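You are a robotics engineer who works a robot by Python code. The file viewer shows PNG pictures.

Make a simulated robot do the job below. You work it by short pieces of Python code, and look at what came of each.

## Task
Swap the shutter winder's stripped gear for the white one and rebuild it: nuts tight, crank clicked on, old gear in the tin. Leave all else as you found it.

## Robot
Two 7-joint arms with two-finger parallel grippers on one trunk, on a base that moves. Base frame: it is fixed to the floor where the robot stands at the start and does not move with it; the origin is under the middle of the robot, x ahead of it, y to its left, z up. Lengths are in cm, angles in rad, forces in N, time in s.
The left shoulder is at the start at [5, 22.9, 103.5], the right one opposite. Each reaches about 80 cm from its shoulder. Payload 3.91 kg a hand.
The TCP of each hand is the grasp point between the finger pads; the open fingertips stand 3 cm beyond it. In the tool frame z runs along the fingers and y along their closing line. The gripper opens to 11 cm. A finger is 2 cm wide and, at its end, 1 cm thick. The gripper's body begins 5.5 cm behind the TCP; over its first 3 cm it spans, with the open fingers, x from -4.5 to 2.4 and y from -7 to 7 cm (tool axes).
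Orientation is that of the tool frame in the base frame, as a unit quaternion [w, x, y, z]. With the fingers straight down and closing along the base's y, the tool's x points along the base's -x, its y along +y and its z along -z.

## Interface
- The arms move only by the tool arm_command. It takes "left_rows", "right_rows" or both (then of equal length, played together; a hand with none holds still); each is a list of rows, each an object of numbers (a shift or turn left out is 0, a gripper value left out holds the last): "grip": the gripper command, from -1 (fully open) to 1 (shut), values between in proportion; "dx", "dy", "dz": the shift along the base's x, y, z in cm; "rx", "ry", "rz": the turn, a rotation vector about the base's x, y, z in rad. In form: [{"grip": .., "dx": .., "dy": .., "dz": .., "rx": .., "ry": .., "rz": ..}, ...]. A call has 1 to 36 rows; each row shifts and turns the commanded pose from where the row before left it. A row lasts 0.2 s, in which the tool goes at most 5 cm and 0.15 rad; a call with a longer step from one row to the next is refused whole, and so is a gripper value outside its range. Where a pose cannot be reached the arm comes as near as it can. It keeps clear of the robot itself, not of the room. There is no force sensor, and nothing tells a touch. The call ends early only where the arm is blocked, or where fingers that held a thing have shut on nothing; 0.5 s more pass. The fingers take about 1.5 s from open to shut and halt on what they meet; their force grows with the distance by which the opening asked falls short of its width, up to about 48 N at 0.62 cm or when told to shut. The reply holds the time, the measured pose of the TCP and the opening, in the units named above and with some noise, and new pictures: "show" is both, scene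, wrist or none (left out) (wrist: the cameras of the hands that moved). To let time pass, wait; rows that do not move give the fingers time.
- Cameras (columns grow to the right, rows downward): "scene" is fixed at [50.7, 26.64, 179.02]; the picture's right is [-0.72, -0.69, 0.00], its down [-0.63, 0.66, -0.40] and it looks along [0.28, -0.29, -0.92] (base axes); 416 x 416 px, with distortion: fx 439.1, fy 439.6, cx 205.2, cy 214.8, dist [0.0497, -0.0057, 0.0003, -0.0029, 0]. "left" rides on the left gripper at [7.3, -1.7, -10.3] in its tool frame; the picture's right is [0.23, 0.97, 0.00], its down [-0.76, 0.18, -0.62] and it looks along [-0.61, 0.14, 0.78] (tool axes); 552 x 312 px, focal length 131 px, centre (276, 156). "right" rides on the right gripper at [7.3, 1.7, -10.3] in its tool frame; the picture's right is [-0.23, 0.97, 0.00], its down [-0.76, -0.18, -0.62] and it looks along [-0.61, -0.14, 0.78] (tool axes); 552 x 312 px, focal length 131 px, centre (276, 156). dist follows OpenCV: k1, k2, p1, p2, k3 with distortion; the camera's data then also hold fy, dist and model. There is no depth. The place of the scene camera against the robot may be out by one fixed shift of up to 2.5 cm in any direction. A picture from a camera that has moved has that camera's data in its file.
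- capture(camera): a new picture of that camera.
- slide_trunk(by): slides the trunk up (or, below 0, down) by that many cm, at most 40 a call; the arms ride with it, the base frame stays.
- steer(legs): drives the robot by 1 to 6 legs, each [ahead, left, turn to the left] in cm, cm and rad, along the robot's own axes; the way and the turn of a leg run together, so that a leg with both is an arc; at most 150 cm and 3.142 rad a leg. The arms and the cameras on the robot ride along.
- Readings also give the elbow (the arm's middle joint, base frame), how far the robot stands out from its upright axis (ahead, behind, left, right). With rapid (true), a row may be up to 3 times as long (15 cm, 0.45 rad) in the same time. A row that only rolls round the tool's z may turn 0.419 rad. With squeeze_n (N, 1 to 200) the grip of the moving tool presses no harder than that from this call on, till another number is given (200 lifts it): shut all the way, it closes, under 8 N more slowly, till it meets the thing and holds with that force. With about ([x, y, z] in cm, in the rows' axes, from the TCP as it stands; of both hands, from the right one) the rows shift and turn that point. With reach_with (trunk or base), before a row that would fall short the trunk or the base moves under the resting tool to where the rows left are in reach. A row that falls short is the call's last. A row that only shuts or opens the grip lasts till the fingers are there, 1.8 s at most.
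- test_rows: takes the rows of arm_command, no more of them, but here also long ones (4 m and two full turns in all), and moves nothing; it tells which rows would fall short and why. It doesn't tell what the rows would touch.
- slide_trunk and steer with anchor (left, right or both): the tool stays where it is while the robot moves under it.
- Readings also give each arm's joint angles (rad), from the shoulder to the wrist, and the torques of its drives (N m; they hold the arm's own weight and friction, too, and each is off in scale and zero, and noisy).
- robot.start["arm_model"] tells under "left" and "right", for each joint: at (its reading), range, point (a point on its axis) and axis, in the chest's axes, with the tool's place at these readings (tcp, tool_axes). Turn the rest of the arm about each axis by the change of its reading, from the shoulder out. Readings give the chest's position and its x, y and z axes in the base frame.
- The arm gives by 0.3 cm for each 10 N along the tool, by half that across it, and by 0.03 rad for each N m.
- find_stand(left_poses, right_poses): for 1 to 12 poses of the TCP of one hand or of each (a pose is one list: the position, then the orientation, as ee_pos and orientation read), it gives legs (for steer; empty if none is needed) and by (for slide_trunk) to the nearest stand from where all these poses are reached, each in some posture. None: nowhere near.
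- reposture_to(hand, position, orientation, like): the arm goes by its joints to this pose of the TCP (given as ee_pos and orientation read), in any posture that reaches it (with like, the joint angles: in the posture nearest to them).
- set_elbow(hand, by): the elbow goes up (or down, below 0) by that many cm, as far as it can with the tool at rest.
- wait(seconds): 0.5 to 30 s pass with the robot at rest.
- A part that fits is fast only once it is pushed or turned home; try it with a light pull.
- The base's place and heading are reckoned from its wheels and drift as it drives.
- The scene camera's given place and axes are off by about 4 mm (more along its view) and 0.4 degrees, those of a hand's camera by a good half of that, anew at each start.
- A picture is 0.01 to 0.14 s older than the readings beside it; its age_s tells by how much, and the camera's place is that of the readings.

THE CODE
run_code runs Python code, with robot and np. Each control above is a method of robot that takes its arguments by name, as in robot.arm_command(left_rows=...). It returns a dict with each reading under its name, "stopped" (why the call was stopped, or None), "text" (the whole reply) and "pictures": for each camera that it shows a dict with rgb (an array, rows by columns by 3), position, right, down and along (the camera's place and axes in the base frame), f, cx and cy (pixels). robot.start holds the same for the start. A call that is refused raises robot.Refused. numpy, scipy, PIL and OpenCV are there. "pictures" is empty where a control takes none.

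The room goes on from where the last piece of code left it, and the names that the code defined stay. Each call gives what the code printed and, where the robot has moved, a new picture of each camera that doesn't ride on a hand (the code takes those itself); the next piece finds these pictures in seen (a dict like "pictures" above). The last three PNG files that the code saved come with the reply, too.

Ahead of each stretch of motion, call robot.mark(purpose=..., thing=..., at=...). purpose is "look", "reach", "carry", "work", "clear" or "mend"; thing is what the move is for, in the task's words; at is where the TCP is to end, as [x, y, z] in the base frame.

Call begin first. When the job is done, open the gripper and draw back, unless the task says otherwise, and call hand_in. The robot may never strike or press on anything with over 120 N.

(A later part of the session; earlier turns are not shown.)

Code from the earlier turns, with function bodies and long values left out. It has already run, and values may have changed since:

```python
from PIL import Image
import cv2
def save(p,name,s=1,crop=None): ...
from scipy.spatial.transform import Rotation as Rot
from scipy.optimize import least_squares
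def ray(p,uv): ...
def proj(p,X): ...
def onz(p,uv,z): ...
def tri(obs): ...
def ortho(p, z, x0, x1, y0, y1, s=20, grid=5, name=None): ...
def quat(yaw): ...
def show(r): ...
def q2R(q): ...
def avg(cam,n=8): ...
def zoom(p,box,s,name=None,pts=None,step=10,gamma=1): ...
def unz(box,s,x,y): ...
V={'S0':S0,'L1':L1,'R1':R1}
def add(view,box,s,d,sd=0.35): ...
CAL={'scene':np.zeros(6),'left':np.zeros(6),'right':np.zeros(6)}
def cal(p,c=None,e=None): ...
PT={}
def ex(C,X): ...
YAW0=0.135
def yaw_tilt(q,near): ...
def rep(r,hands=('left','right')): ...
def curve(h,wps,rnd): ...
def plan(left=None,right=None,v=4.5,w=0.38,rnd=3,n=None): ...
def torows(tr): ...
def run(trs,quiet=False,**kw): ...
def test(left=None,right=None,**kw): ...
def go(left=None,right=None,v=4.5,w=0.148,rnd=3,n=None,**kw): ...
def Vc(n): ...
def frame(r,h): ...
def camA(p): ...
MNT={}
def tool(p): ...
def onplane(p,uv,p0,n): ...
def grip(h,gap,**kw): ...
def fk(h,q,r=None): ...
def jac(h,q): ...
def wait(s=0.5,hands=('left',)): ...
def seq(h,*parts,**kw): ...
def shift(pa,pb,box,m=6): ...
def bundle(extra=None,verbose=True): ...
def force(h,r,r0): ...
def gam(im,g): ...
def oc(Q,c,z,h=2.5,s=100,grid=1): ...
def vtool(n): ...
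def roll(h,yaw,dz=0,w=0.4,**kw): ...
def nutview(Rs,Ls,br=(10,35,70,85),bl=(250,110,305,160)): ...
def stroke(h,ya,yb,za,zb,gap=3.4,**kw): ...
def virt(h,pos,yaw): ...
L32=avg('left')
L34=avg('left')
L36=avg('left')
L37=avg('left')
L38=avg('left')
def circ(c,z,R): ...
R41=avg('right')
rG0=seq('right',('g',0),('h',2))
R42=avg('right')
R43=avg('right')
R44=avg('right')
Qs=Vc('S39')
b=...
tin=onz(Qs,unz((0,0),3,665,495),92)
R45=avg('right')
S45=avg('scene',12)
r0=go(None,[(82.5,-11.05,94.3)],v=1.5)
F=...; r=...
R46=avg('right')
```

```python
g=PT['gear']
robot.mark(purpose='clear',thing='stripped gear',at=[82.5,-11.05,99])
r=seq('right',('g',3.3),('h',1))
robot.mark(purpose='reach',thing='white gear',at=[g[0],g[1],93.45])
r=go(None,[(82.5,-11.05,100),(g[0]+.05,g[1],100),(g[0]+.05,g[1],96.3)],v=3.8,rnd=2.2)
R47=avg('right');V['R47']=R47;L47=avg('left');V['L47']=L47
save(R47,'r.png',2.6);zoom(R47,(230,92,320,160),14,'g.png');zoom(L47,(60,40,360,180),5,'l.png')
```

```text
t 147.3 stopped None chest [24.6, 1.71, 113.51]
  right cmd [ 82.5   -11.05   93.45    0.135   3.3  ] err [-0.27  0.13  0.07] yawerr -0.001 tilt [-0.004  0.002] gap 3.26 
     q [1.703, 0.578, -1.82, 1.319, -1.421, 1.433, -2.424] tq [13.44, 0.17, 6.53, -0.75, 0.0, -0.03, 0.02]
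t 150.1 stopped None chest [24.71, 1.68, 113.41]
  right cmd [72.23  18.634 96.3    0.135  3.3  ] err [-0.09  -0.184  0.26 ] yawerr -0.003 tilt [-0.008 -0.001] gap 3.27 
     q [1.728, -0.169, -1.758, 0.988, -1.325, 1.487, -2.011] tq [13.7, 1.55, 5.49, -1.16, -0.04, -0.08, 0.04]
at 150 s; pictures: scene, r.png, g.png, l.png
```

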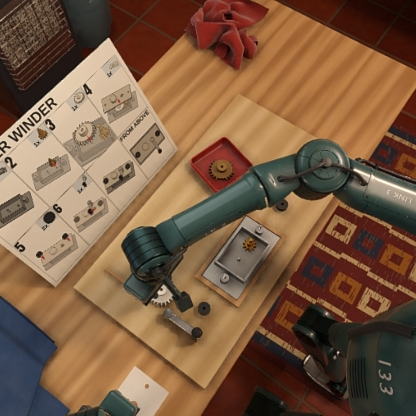

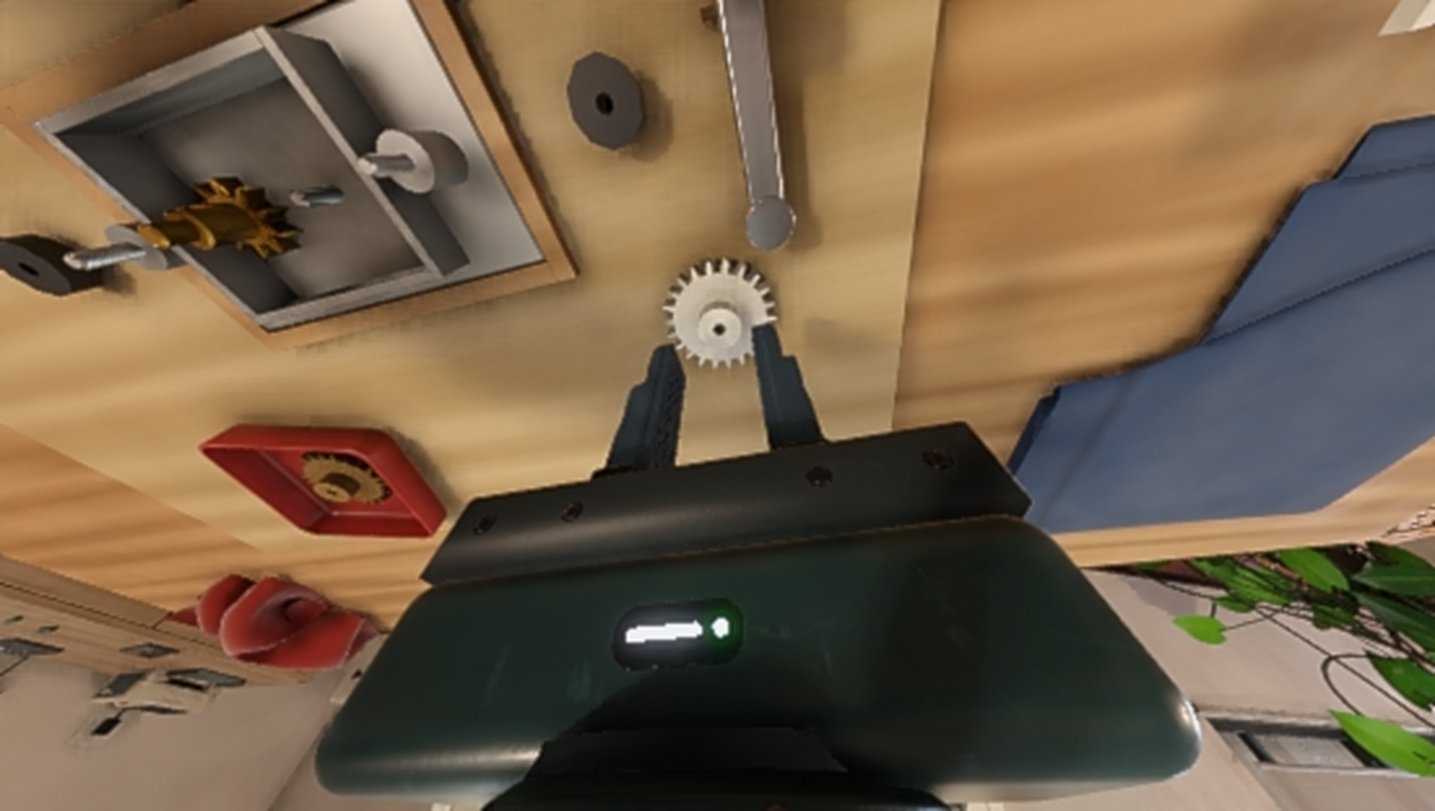

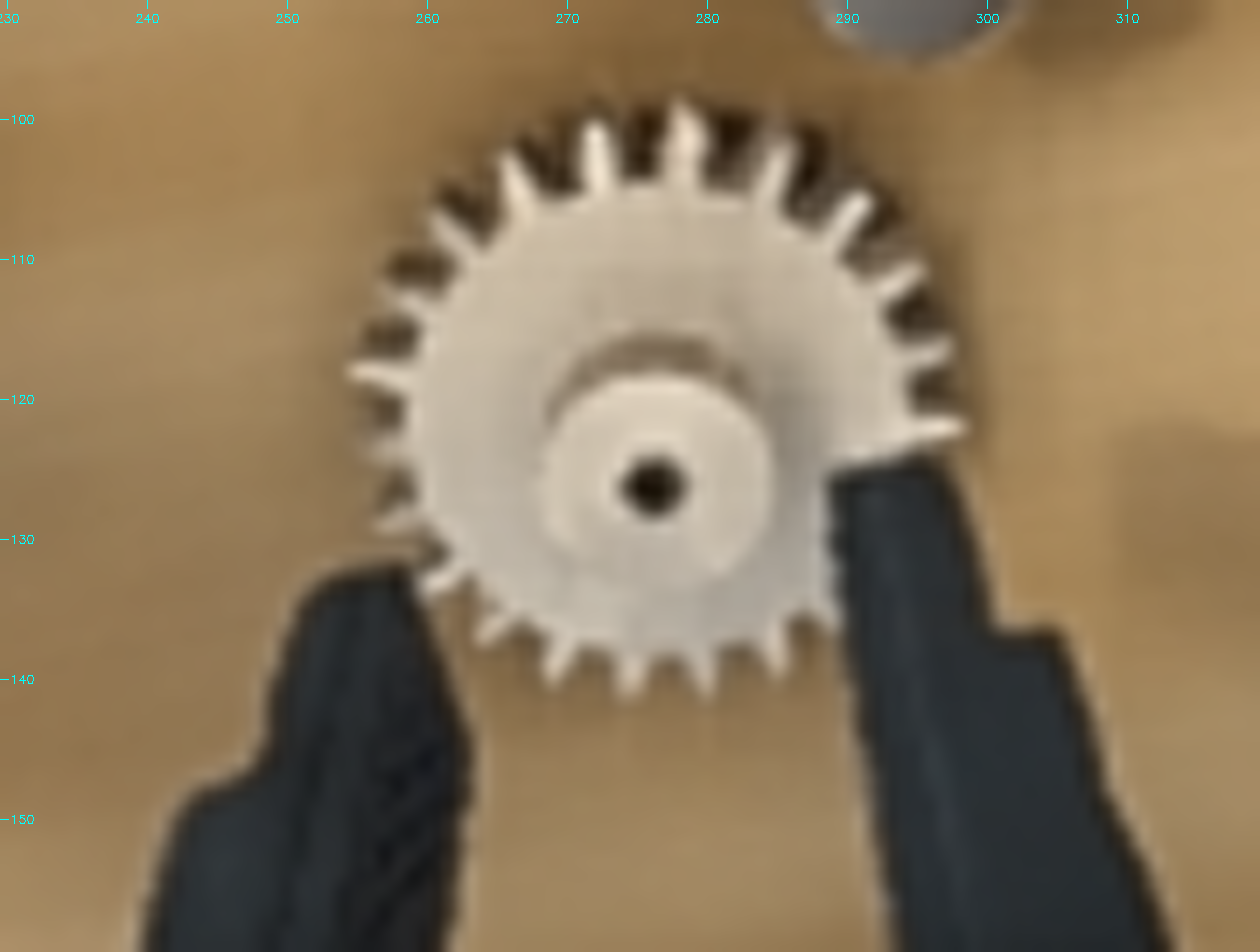

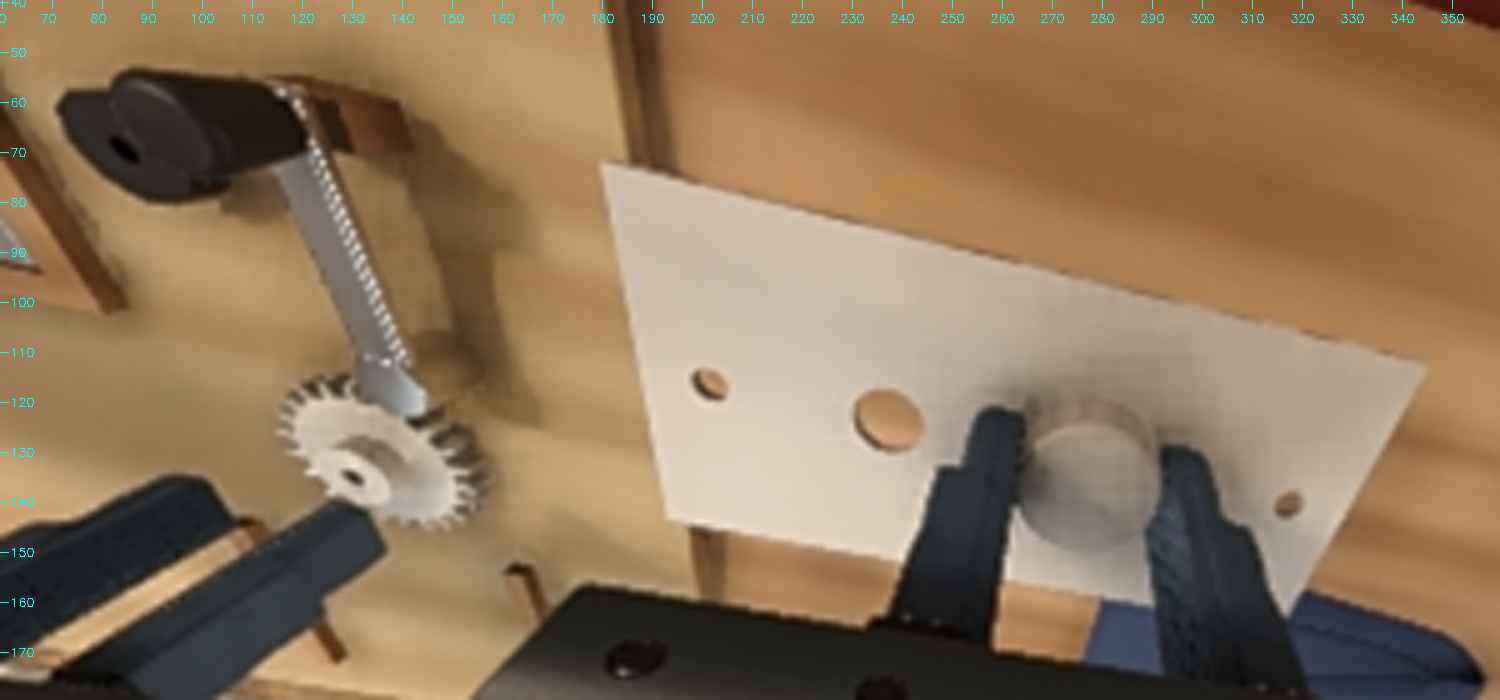

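```python
zoom(R47,(0,0,260,145),6,'r.png',gamma=.8)
def polar(Q,c,z,r0,r1,n=720):
    a=np.arange(n)*2*np.pi/n;rs=np.linspace(r0,r1,40)
    A,Rr=np.meshgrid(a,rs)
    uv=proj(Q,np.stack([c[0]+Rr.ravel()*np.cos(A.ravel()),c[1]+Rr.ravel()*np.sin(A.ravel()),np.full(A.size,z)],1)).reshape(A.shape+(2,)).astype(np.float32)
    return a,cv2.remap(Q['fl'],uv[...,0],uv[...,1],cv2.INTER_CUBIC)
Q=cal(R47);gc=onz(Q,unz((230,92),14,654,487),91.05);print(gc)
a,pl=polar(Q,gc,90.05,2.6,2.85)
prof=pl[...,2].mean(0);msk=(prof>30)
for n in range(19,26):
    c=np.sum((prof-prof.mean())*np.exp(1j*n*a));print(n,abs(c).round(),np.degrees(np.angle(c)/n))
pc=np.array([65.41,-1.22])
Image.fromarray(np.hstack([gam(oc(q,pc,90.85,2,120,1),.8) for q in (Vc('R40'),cal(R44),cal(R47))])).save('g.png')
```

```text
[72.103 18.749 91.05 ]
19 1548.0 8.864248446270206
20 3074.0 8.03193972595452
21 2260.0 -3.2740106965271587
22 17790.0 5.261633804773169
23 4806.0 -2.9111425550024497
24 1919.0 4.191691981657807
25 956.0 2.0233678613143256
at 150 s; pictures: r.png, g.png
```

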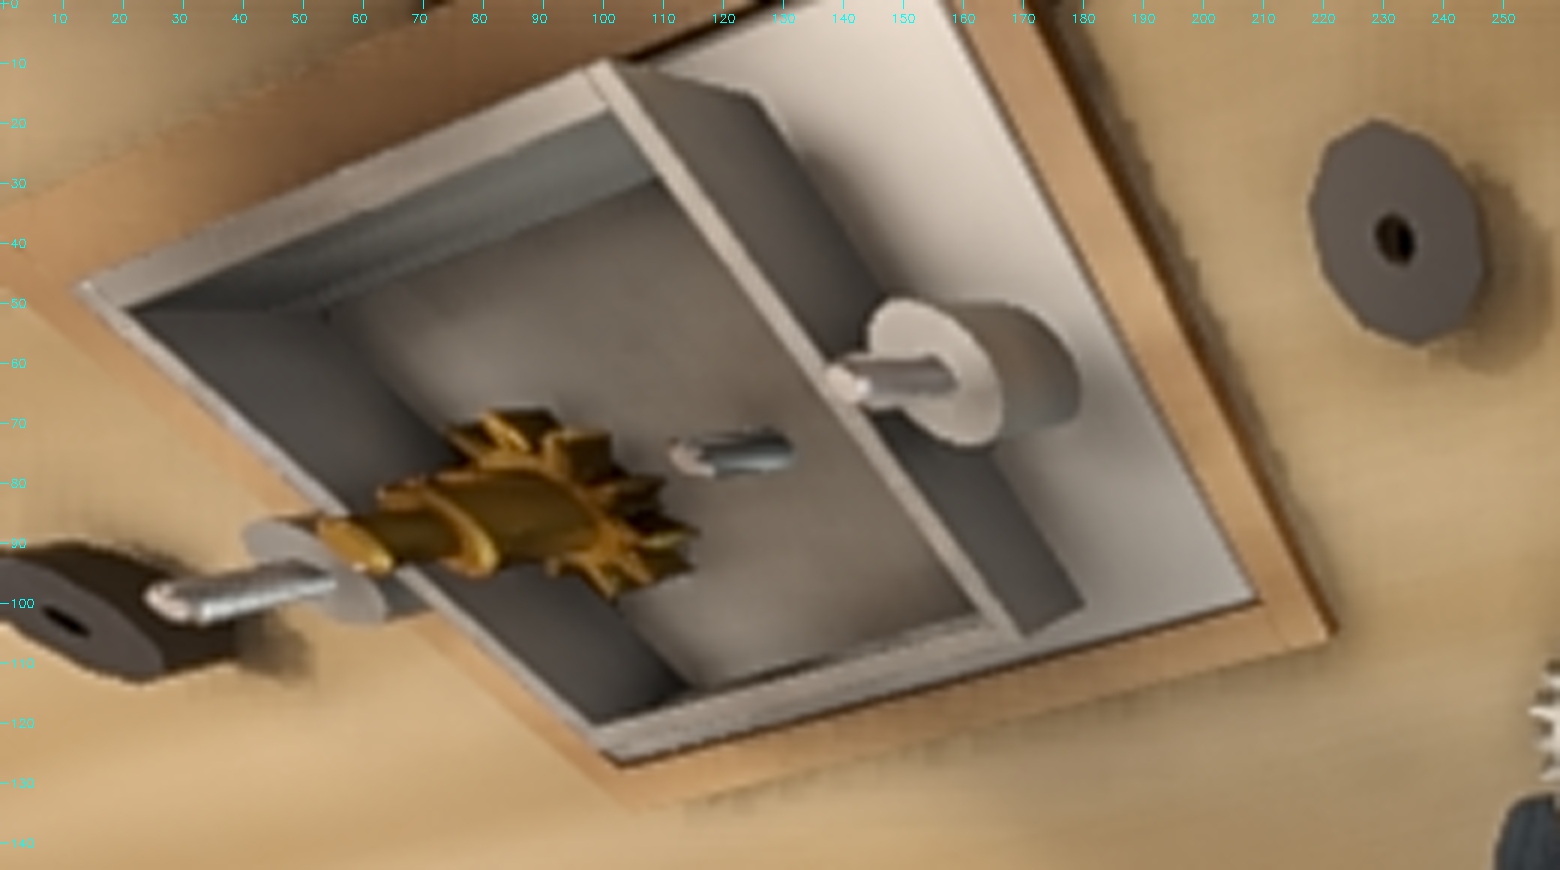

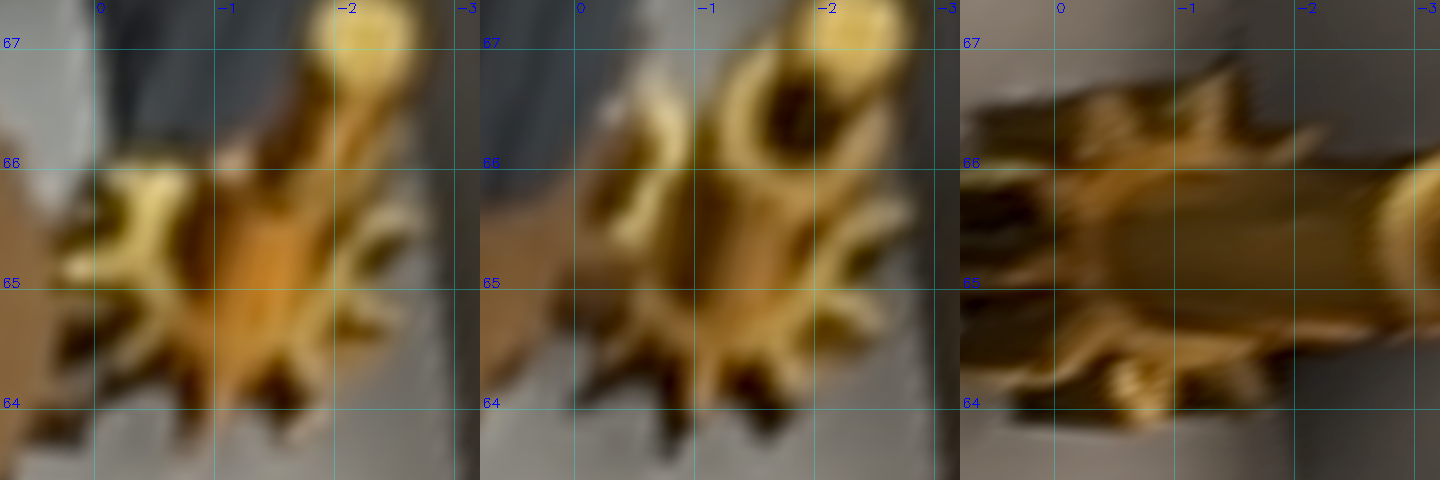

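```python
def blob(p,uv,rad=4,dark=True,it=4):
    G=p['fl'].mean(2);u,v=uv
    for i in range(it):
        Y,X=np.mgrid[int(v)-rad-2:int(v)+rad+4,int(u)-rad-2:int(u)+rad+4];g=G[Y,X];d=np.hypot(X-u,Y-v)
        ring=(d>rad-.5)&(d<rad+1)
        A=np.stack([np.ones(ring.sum()),X[ring]-u,Y[ring]-v],1);c=np.linalg.lstsq(A,g[ring],rcond=None)[0]
        bg=c[0]+c[1]*(X-u)+c[2]*(Y-v)
        w=(1-g/bg) if dark else (g/bg-1)
        w=np.clip(w-.15*w[d<rad].max(),0,None)*(d<rad)
        u,v=(w*X).sum()/w.sum(),(w*Y).sum()/w.sum()
    return np.array([u,v])
print('old hole',blob(R43,(275,139)),blob(R44,(275,139)),blob(R46,(275,139)))
print('white hole',blob(R47,(276,126)),gc-tool(R47)[0],'old',onz(cal(R42),blob(R43,(275,139)),91.85)-tool(R42)[0])
r=go(None,[(72.25,18.72,93.33,0.095,3.3)],v=1.2);r0=r
R48=avg('right');V['R48']=R48;print(blob(R48,(275,139)))
zoom(R48,(230,92,320,160),14,'g.png')
```

```text
old hole [275.036 138.897] [275.047 138.915] [275.084 138.8  ]
white hole [276.198 126.319] [ 0.011  0.109 -5.527] old [ 0.107 -0.033 -2.551]
t 151.4 stopped None chest [24.7, 1.69, 113.4]
  right cmd [72.25  18.72  93.33   0.095  3.3  ] err [-0.01 -0.02  0.12] yawerr -0.001 tilt [-0.002 -0.002] gap 3.27 
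     q [1.677, -0.173, -1.789, 0.986, -1.354, 1.435, -1.969] tq [13.5, 1.32, 5.44, -0.98, -0.02, -0.1, 0.09]
[274.872 138.009]
at 151 s; pictures: scene, g.png
```

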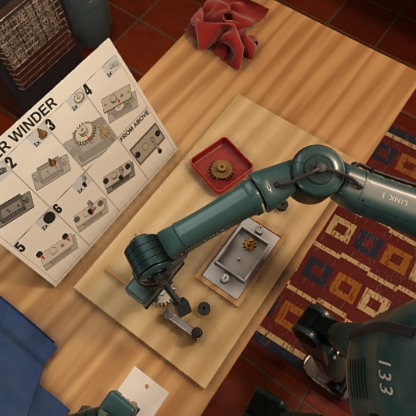

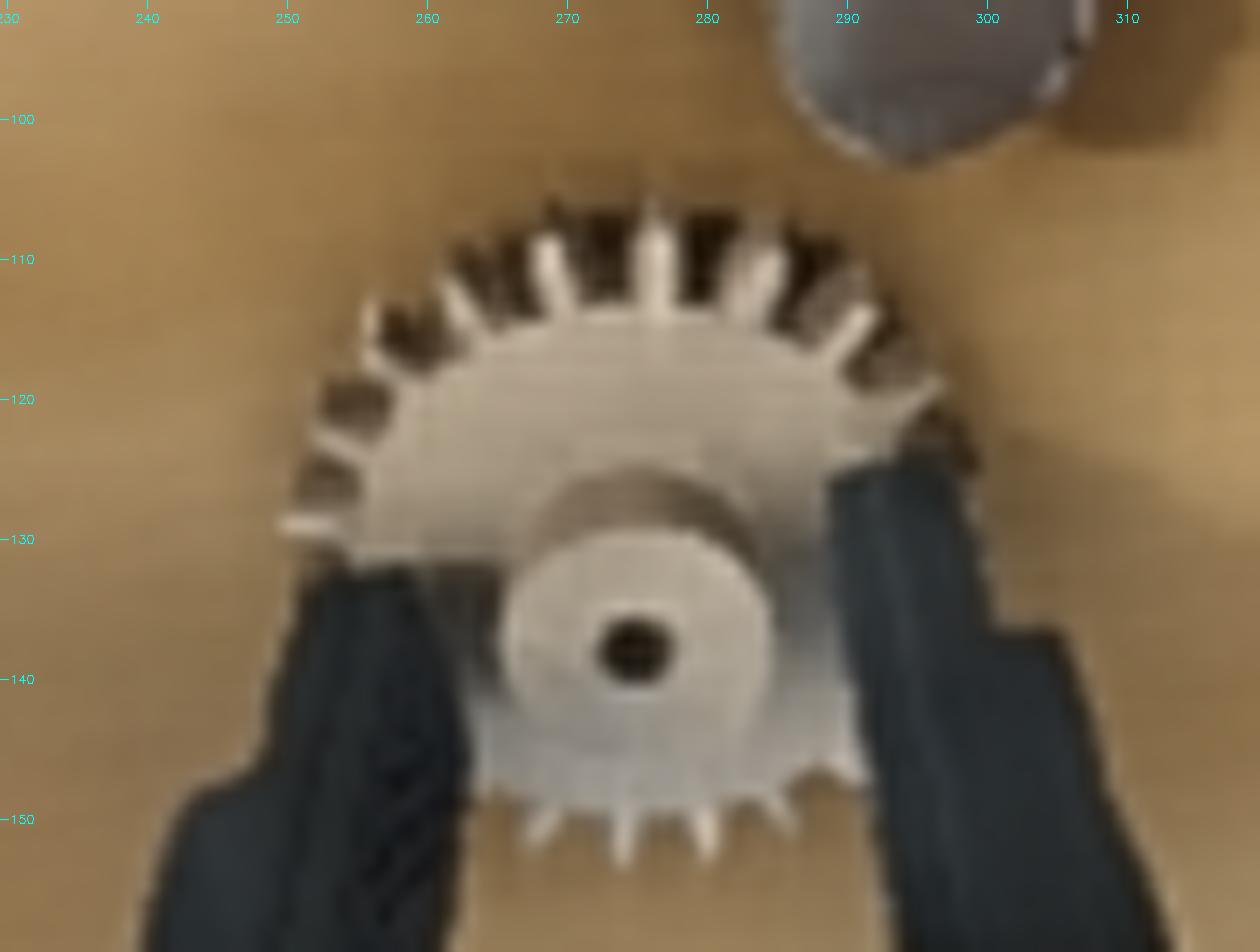

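```python
r=seq('right',('g',0),('h',2));print(force('right',r,r0))
R49=avg('right');V['R49']=R49;print(blob(R49,(275,139)))
robot.mark(purpose='carry',thing='white gear',at=[64.98,2.82,94.25])
r=go(None,[(72.25,18.72,100.2,0.11),(65.02,2.83,100.2,YAW0),(65.02,2.83,98.6,YAW0)],v=3,rnd=1.5)
r=go(None,[(65.02,2.83,96.9,YAW0)],v=.7);rW0=r
R50=avg('right');V['R50']=R50;print(blob(R50,(275,139)))
b=(190,50,345,165)
Image.fromarray(np.vstack([zoom(R44,b,7,gamma=.8),zoom(R50,b,7,gamma=.8)])).save('r.png')
```

```text
t 152.3 stopped None chest [24.7, 1.68, 113.4]
  right cmd [72.25  18.72  93.33   0.095  0.   ] err [ 0.   -0.03  0.11] yawerr -0.001 tilt [-0.002 -0.004] gap 2.05 
     q [1.677, -0.173, -1.789, 0.988, -1.354, 1.435, -1.969] tq [13.37, 0.52, 5.64, -1.3, 0.05, 0.01, 0.01]
[ 0.517  0.01  -0.278]
[274.798 138.101]
t 154.7 stopped None chest [24.57, 1.66, 113.48]
  right cmd [65.02   2.83  98.6    0.135  0.   ] err [ 0.08 -0.05  0.17] yawerr -0.005 tilt [0.002 0.002] gap 2.01 
     q [1.864, 0.403, -1.768, 1.843, -1.326, 1.424, -1.745] tq [11.52, -0.06, 6.49, -1.59, 0.02, -0.04, 0.05]
t 155.8 stopped None chest [24.57, 1.65, 113.48]
  right cmd [65.02   2.83  96.9    0.135  0.   ] err [-0.05 -0.11  0.15] yawerr -0.005 tilt [0.002 0.004] gap 2.01 
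     q [1.834, 0.4, -1.789, 1.847, -1.36, 1.398, -1.737] tq [11.69, -0.03, 6.46, -0.9, -0.05, -0.08, 0.05]
[274.804 138.097]
at 156 s; pictures: scene, r.png
```

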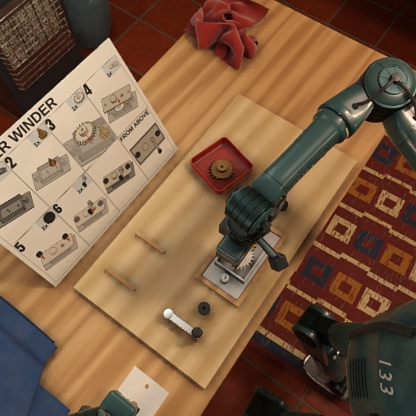

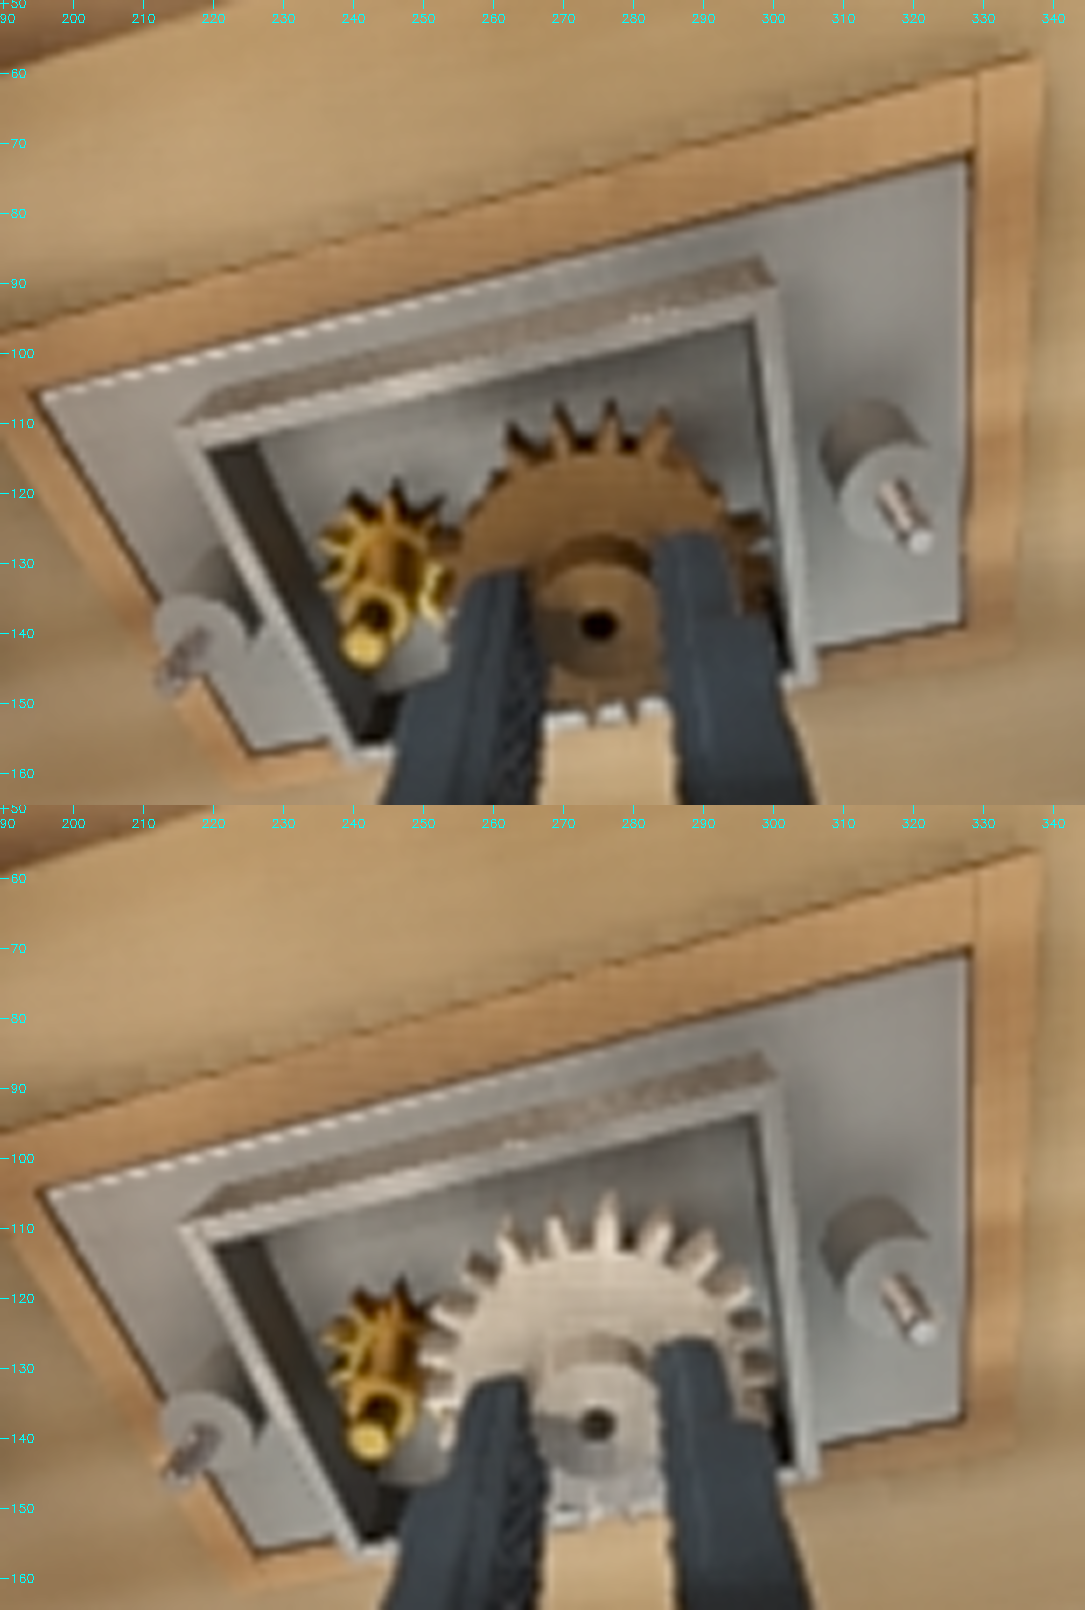

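```python
def patch(Q,X,h,s=40):
    g=np.arange(-round(h*s),round(h*s)+1)/s;A,B=np.meshgrid(g,g,indexing='ij')
    uv=proj(Q,np.stack([X[0]+A.ravel(),X[1]+B.ravel(),np.full(A.size,X[2])],1)).reshape(A.shape+(2,)).astype(np.float32)
    return cv2.GaussianBlur(cv2.remap(Q['fl'],uv[...,0],uv[...,1],cv2.INTER_CUBIC),(0,0),2.5)
def reloc(Qref,p,pts,h=.55,m=.45,verbose=False):
    e=np.zeros(6)
    for it in range(2):
        Q=cal(p,None,e);ob=[]
        for X in pts:
            c=cv2.matchTemplate(patch(Q,X,h+m),patch(Qref,X,h),cv2.TM_CCOEFF_NORMED);_,mx,_,(j,i)=cv2.minMaxLoc(c)
            if mx<.75 or min(i,j)==0 or max(i,j)==len(c)-1: continue
            di=.5*(c[i-1,j]-c[i+1,j])/(c[i-1,j]-2*c[i,j]+c[i+1,j]);dj=.5*(c[i,j-1]-c[i,j+1])/(c[i,j-1]-2*c[i,j]+c[i,j+1])
            ob.append((X,proj(Q,X+np.array([(i+di)/40-m,(j+dj)/40-m,0])),mx))
        Xs=np.array([o[0] for o in ob]);uv=np.array([o[1] for o in ob])
        s=least_squares(lambda e:np.r_[((proj(cal(p,None,e),Xs)-uv)/.2).ravel(),e/np.array([.1]*3+[.003]*3)],e,loss='soft_l1');e=s.x
    if verbose: print('n',len(ob),'e',e,'res',(s.fun[:-6]*.2).round(2),'ncc',np.round([o[2] for o in ob],2))
    return cal(p,None,e)
HP=[PT[k] for k in ('bNL','bNR','bFL','bFR','wNL','wNR','wiNL','wiNR','studL')]+[np.array([*PT['studL'][:2],92.05])+[.5,.5,0]]
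Qref=reloc(Vc('R40'),R42,HP,verbose=True)
def inhand(Q,uv,d):
    # point seen at uv that lies d cm beyond the camera along the tool's z
    zt=camA(Q)@Rot.from_rotvec(CAL[Q['cam']][3:]).as_matrix().T@MNT[Q['cam']][1].T[:,2]
    return onplane(Q,uv,Q['position']+zt*d,zt),zt
dH=Qref['position'][2]-91.85
print('old seated',inhand(Qref,(275.04,138.9),dH),'pin',onz(Qref,blob(R42,(275,138),3,False),91.68))
for n,p,uv in (('R43',R43,(275.04,138.9)),('R44',R44,(275.04,138.9)),('R50',R50,(274.8,138.1))):
    print(n,inhand(reloc(Vc('R40'),p,HP,verbose=True),uv,dH))
```

```text
n 8 e [-0.018  0.028  0.111 -0.002 -0.002 -0.001] res [-0.16 -0.11 -0.13  0.02  0.05 -0.01 -0.08  0.12 -0.09  0.2   0.13 -0.14
  0.15  0.02  0.1  -0.03] ncc [0.98 0.99 0.99 0.98 0.94 0.96 0.93 0.99]
old seated (array([64.907,  2.798, 91.878]), array([ 0.002, -0.011, -1.   ])) pin [64.916  2.745 91.68 ]
n 8 e [-0.012 -0.036  0.04  -0.001 -0.002 -0.   ] res [ 0.   -0.1  -0.02  0.1  -0.41  0.09  0.02  0.19 -0.05  0.06  0.07 -0.15
  0.1  -0.05  0.02 -0.05] ncc [0.98 0.98 0.97 0.96 0.95 0.97 0.9  0.99]
R43 (array([64.923,  2.799, 92.649]), array([-0.001, -0.011, -1.   ]))
n 10 e [ 0.061 -0.024 -0.027 -0.    -0.002 -0.001] res [ 0.17 -0.04 -0.16 -0.02 -0.01  0.07 -0.05  0.27  0.02  0.13  0.07  0.01
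  0.39  0.16  0.05 -0.01 -0.16 -0.3  -0.28 -0.55] ncc [0.99 0.99 0.97 0.98 0.97 0.98 0.91 0.99 0.75 0.78]
R44 (array([64.954,  2.888, 94.326]), array([ 0.   , -0.009, -1.   ]))
n 10 e [-0.01  -0.013 -0.087 -0.001 -0.003 -0.001] res [ 0.06  0.03 -0.1   0.03  0.21 -0.   -0.09  0.21  0.07  0.05 -0.03 -0.03
  0.35  0.13  0.06 -0.04 -0.23 -0.18 -0.38 -0.17] ncc [1.   0.99 0.98 0.97 0.96 0.97 0.92 0.99 0.77 0.84]
R50 (array([64.95 ,  2.791, 94.557]), array([-0.004, -0.005, -1.   ]))
at 156 s; pictures: none, as the robot has not moved
```

```python
PIN=np.array([64.912,2.785])
for z in (96.15,95.5,94.7,94.1):
    r=go(None,[(64.99,2.83,z)],v=.3);F=force('right',r,rW0)
    R51=avg('right',5);uv=blob(R51,(275,138.5));Q=reloc(Vc('R40'),R51,HP)
    X=inhand(Q,(274.8,138.1),dH)[0];print('   F',F,'hole',uv,X)
    if F[2]>4 or np.linalg.norm(X[:2]-PIN)>.11: break
b=(190,50,345,165)
Image.fromarray(np.vstack([zoom(R42,b,7,gamma=.8),zoom(R51,b,7,gamma=.8)])).save('r.png')
```

```text
t 156.9 stopped None chest [24.56, 1.65, 113.48]
  right cmd [64.99   2.83  96.15   0.135  0.   ] err [-0.06 -0.08  0.14] yawerr -0.005 tilt [0.002 0.002] gap 2.01 
     q [1.824, 0.398, -1.796, 1.852, -1.375, 1.388, -1.73] tq [11.37, -0.05, 6.49, -1.33, -0.02, -0.05, 0.04]
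   F [-0.248  0.009  0.292] hole [274.878 138.118] [64.845  2.817 93.944]
t 158.1 stopped None chest [24.59, 1.64, 113.48]
  right cmd [64.99   2.83  95.5    0.135  0.   ] err [-0.05 -0.12  0.1 ] yawerr -0.005 tilt [-0.002 -0.   ] gap 2.01 
     q [1.813, 0.396, -1.806, 1.852, -1.391, 1.379, -1.726] tq [11.01, -0.3, 6.79, -0.3, 0.4, -0.34, 0.02]
   F [ 2.079 -1.19   0.291] hole [274.882 138.095] [64.914  2.78  93.198]
t 159.1 stopped None chest [24.58, 1.64, 113.48]
  right cmd [64.99   2.83  94.7    0.135  0.   ] err [0.1  0.01 0.01] yawerr -0.005 tilt [-0.002 -0.   ] gap 2.01 
     q [1.799, 0.394, -1.815, 1.852, -1.407, 1.368, -1.723] tq [11.0, -0.85, 6.85, -0.41, 0.38, -0.4, 0.07]
   F [ 2.014 -1.741  0.472] hole [274.905 138.163] [64.919  2.789 92.439]
t 160.1 stopped None chest [24.58, 1.64, 113.48]
  right cmd [64.99   2.83  94.1    0.135  0.   ] err [-0.14 -0.13  0.17] yawerr -0.005 tilt [-0.002 -0.   ] gap 2.01 
     q [1.789, 0.393, -1.822, 1.852, -1.419, 1.36, -1.721] tq [10.83, -0.98, 6.86, -0.45, 0.38, -0.51, 0.06]
   F [ 1.945 -2.304  0.934] hole [274.827 139.072] [64.913  2.787 91.894]
at 160 s; pictures: scene, r.png
```

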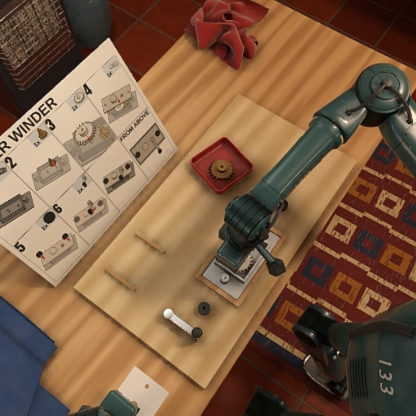

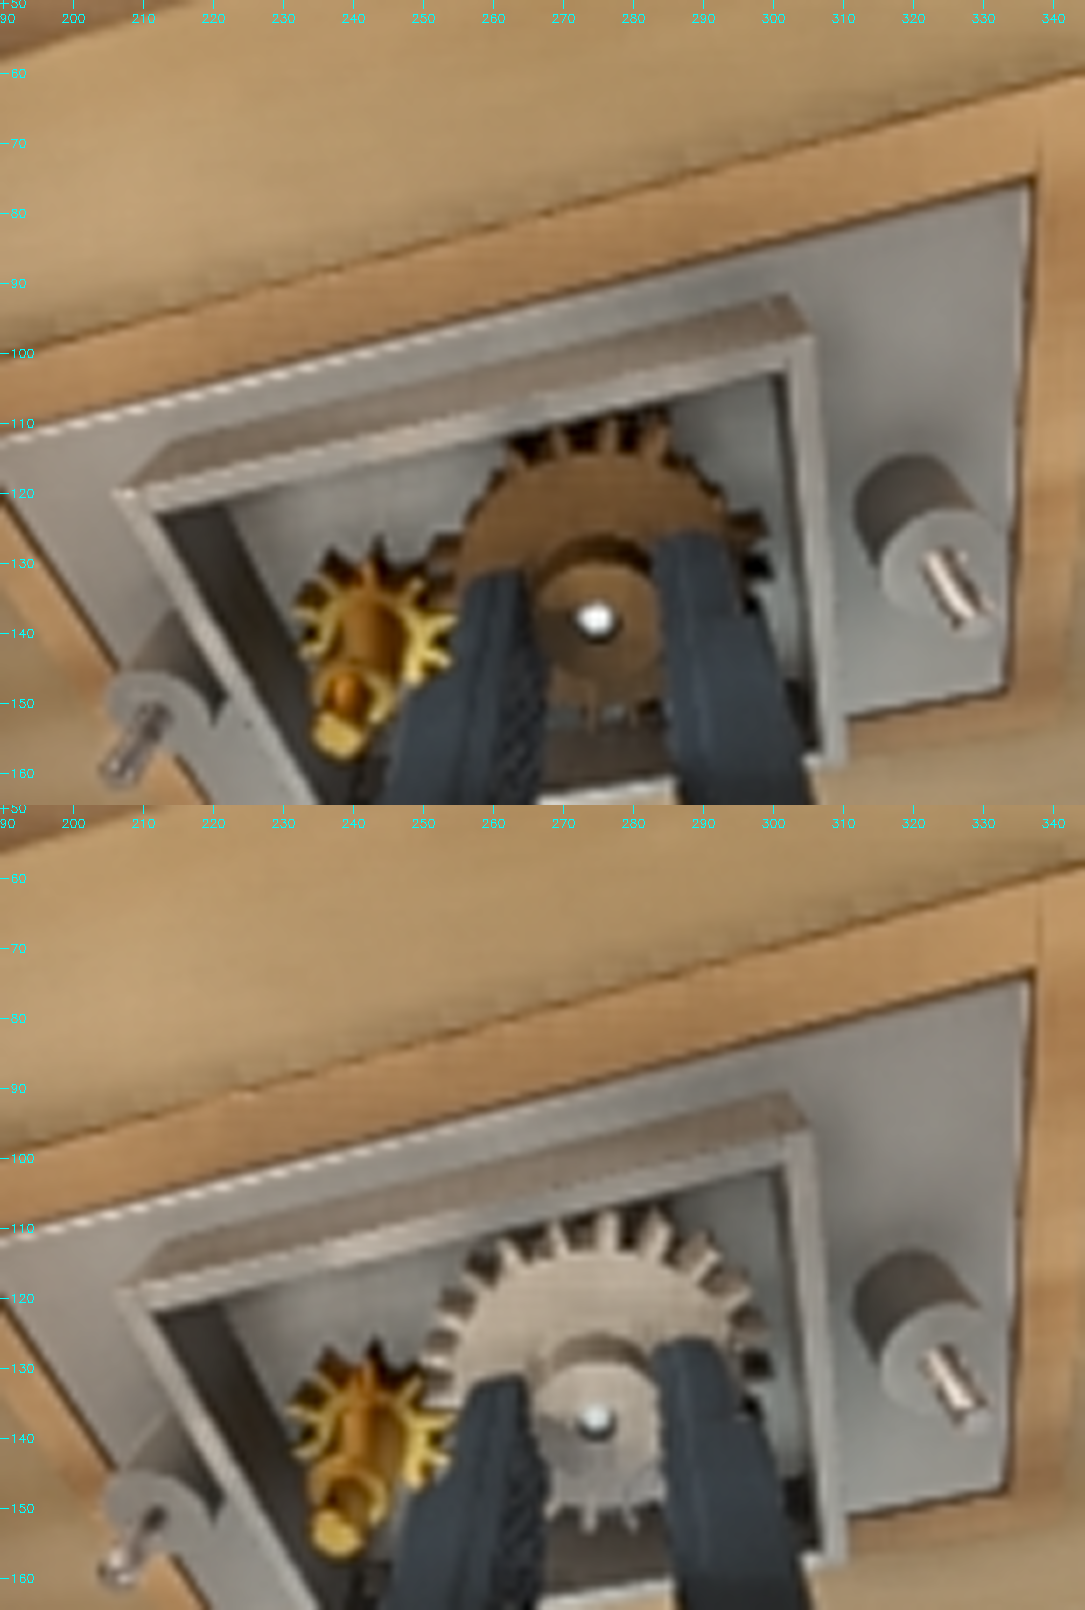

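```python
r=go(None,[(None,None,93.92)]);print(force('right',r,rW0))
robot.mark(purpose='clear',thing='white gear',at=[65,-21,103])
r=seq('right',('g',3.1),('h',1),('m',[(None,None,98.5)],dict(v=1.8)))
R52=avg('right');V['R52']=R52
r=go(None,[(65,1.5,102,YAW0,3.1),(65,-21,103,0.7,3.7)],v=4,rnd=2)
R53=avg('right');V['R53']=R53;S53=avg('scene',10);V['S53']=S53
zoom(R52,(210,80,330,160),11,'r.png',gamma=.8);zoom(S53,(195,205,290,310),9,'s.png');zoom(R53,(290,90,450,190),8,'g.png')
```

```text
t 160.5 stopped None chest [24.57, 1.63, 113.48]
  right cmd [64.99   2.83  93.92   0.135  0.   ] err [0.01 0.09 0.36] yawerr -0.005 tilt [-0.002 -0.   ] gap 2.01 
     q [1.787, 0.391, -1.822, 1.852, -1.421, 1.358, -1.719] tq [9.85, -0.6, 6.17, 0.02, 0.3, -0.74, 0.08]
[ 1.765 -3.073  3.898]
t 162.5 stopped None chest [24.51, 1.61, 113.44]
  right cmd [64.99   2.83  98.5    0.135  3.1  ] err [-0.06 -0.06  0.04] yawerr -0.005 tilt [-0.002 -0.002] gap 3.12 
     q [1.874, 0.4, -1.773, 1.847, -1.323, 1.421, -1.74] tq [11.32, -0.18, 6.3, -1.59, 0.0, -0.05, 0.04]
t 164.7 stopped None chest [24.52, 1.61, 113.48]
  right cmd [ 65.  -21.  103.    0.7   3.7] err [-0.21 -0.04  0.3 ] yawerr -0.006 tilt [0.001 0.003] gap 3.74 
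     q [1.981, 1.173, -1.731, 2.114, -1.319, 1.677, -2.761] tq [7.59, -3.01, 5.76, -1.23, -0.06, 0.08, 0.09]
at 165 s; pictures: scene, r.png, s.png, g.png
```

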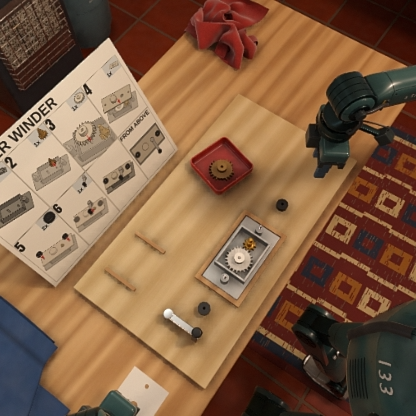

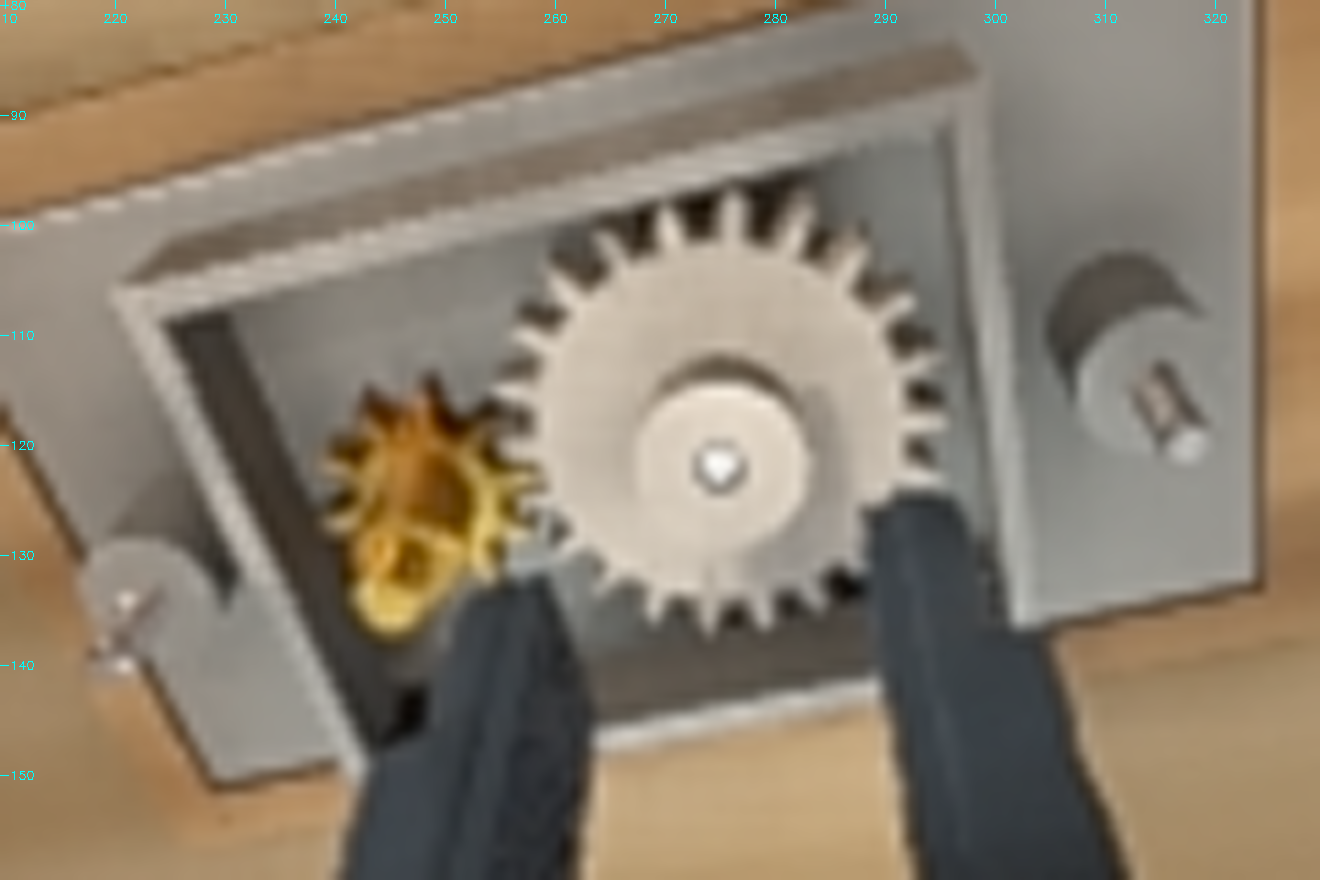

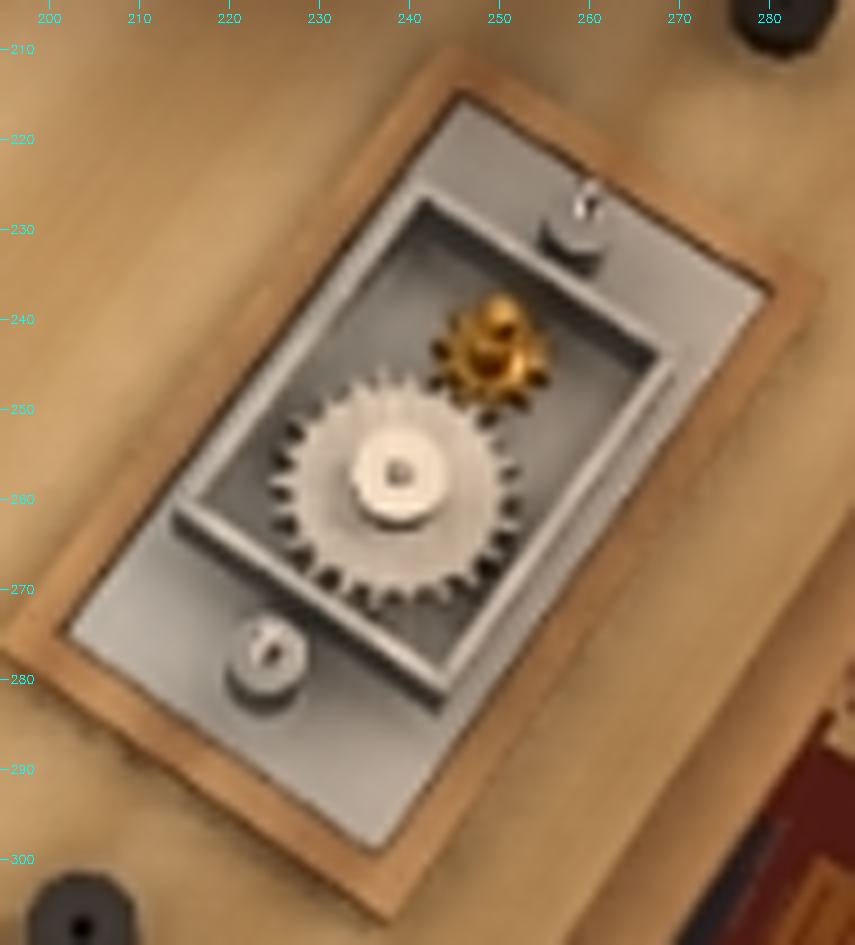

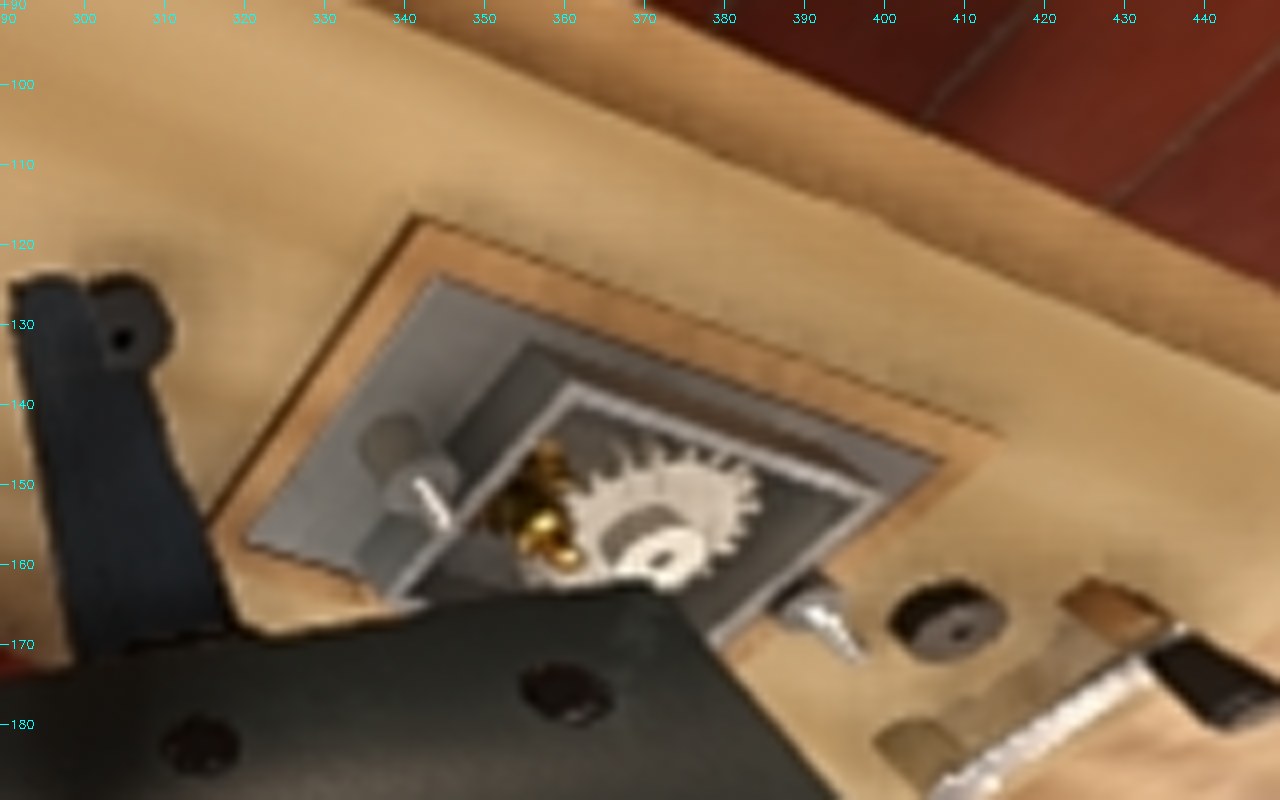

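```python
robot.mark(purpose='carry',thing='cover',at=[64.93,3.15,95.55])
r=go([(64.93,3.17,101),(64.93,3.17,98.2)],v=3.8,rnd=2);rV0=r
L54=avg('left');V['L54']=L54
Q36=cal(L36)
zf=PT['bNL'][2]
CP=[onz(Q36,unz((170,50),6,*xy),zf) for xy in [(112,53),(1040,305),(1122,262),(300,108),(600,185),(850,252)]]+[onz(cal(L34),unz((170,20),7,*xy),zf) for xy in [(147,180)]]
CP=[CP[0],CP[1],CP[2],CP[6]]
holes=[np.array(unz((170,50),6,*xy)) for xy in [(192,401),(406,443),(888,545)]]
dC=Q36['position'][2]-92.38
def coverpos(p,verbose=False):
    Q=reloc(Q36,p,CP,h=.8,verbose=verbose);return np.array([inhand(Q,uv,dC)[0] for uv in holes])
C0=coverpos(L36,True);print(C0)
for p in (L37,L38,L54): print(coverpos(p,True)-C0)
print([shift(L38,L54,b,3) for b in [(174,66,190,80),(335,105,350,120),(194,110,208,124),(311,135,324,147)]])
b=(170,40,360,165)
Image.fromarray(np.vstack([zoom(L38,b,6),zoom(L54,b,6)])).save('l.png')
```

```text
t 167.6 stopped None chest [24.51, 1.6, 113.48]
  left cmd [64.93   3.17  98.2    0.135  0.   ] err [-0.03  0.08 -0.06] yawerr 0.005 tilt [ 0.    -0.002] gap 3.02 
     q [1.831, 0.148, -1.737, 1.651, 1.815, -1.428, 1.471] tq [11.92, 1.65, 6.05, -2.12, -0.04, 0.0, -0.01]
n 4 e [-0. -0. -0. -0.  0. -0.] res [-0.01  0.   -0.    0.    0.   -0.    0.   -0.  ] ncc [1. 1. 1. 1.]
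[[65.874 -4.912 92.393]
 [65.324 -1.257 92.397]
 [64.077  8.11  92.405]]
n 4 e [ 0.095 -0.077  0.126  0.     0.001  0.001] res [ 0.02 -0.03  0.48 -0.01 -0.62 -0.    0.02  0.01] ncc [0.99 0.99 0.97 0.99]
[[0.02  0.027 0.971]
 [0.017 0.027 0.974]
 [0.012 0.026 0.98 ]]
n 4 e [-0.018  0.038  0.018 -0.001 -0.001 -0.   ] res [ 0.04  0.08  0.2  -0.07 -0.18  0.08 -0.05 -0.07] ncc [0.98 0.99 0.97 0.99]
[[-0.001  0.005  2.331]
 [ 0.003  0.006  2.324]
 [ 0.013  0.007  2.306]]
n 4 e [-0.009 -0.067  0.012  0.001 -0.001  0.   ] res [ 0.16 -0.06  0.42 -0.02 -0.85  0.02 -0.13  0.03] ncc [0.97 0.98 0.95 0.91]
[[0.052 0.026 2.597]
 [0.054 0.026 2.593]
 [0.059 0.026 2.582]]
[(array([0.   , 0.375]), 0.9793978333473206), (array([0., 0.]), 0.9934328198432922), (array([0.   , 0.125]), 0.9787296056747437), (array([0.   , 0.125]), 0.9950941205024719)]
at 168 s; pictures: scene, l.png
```

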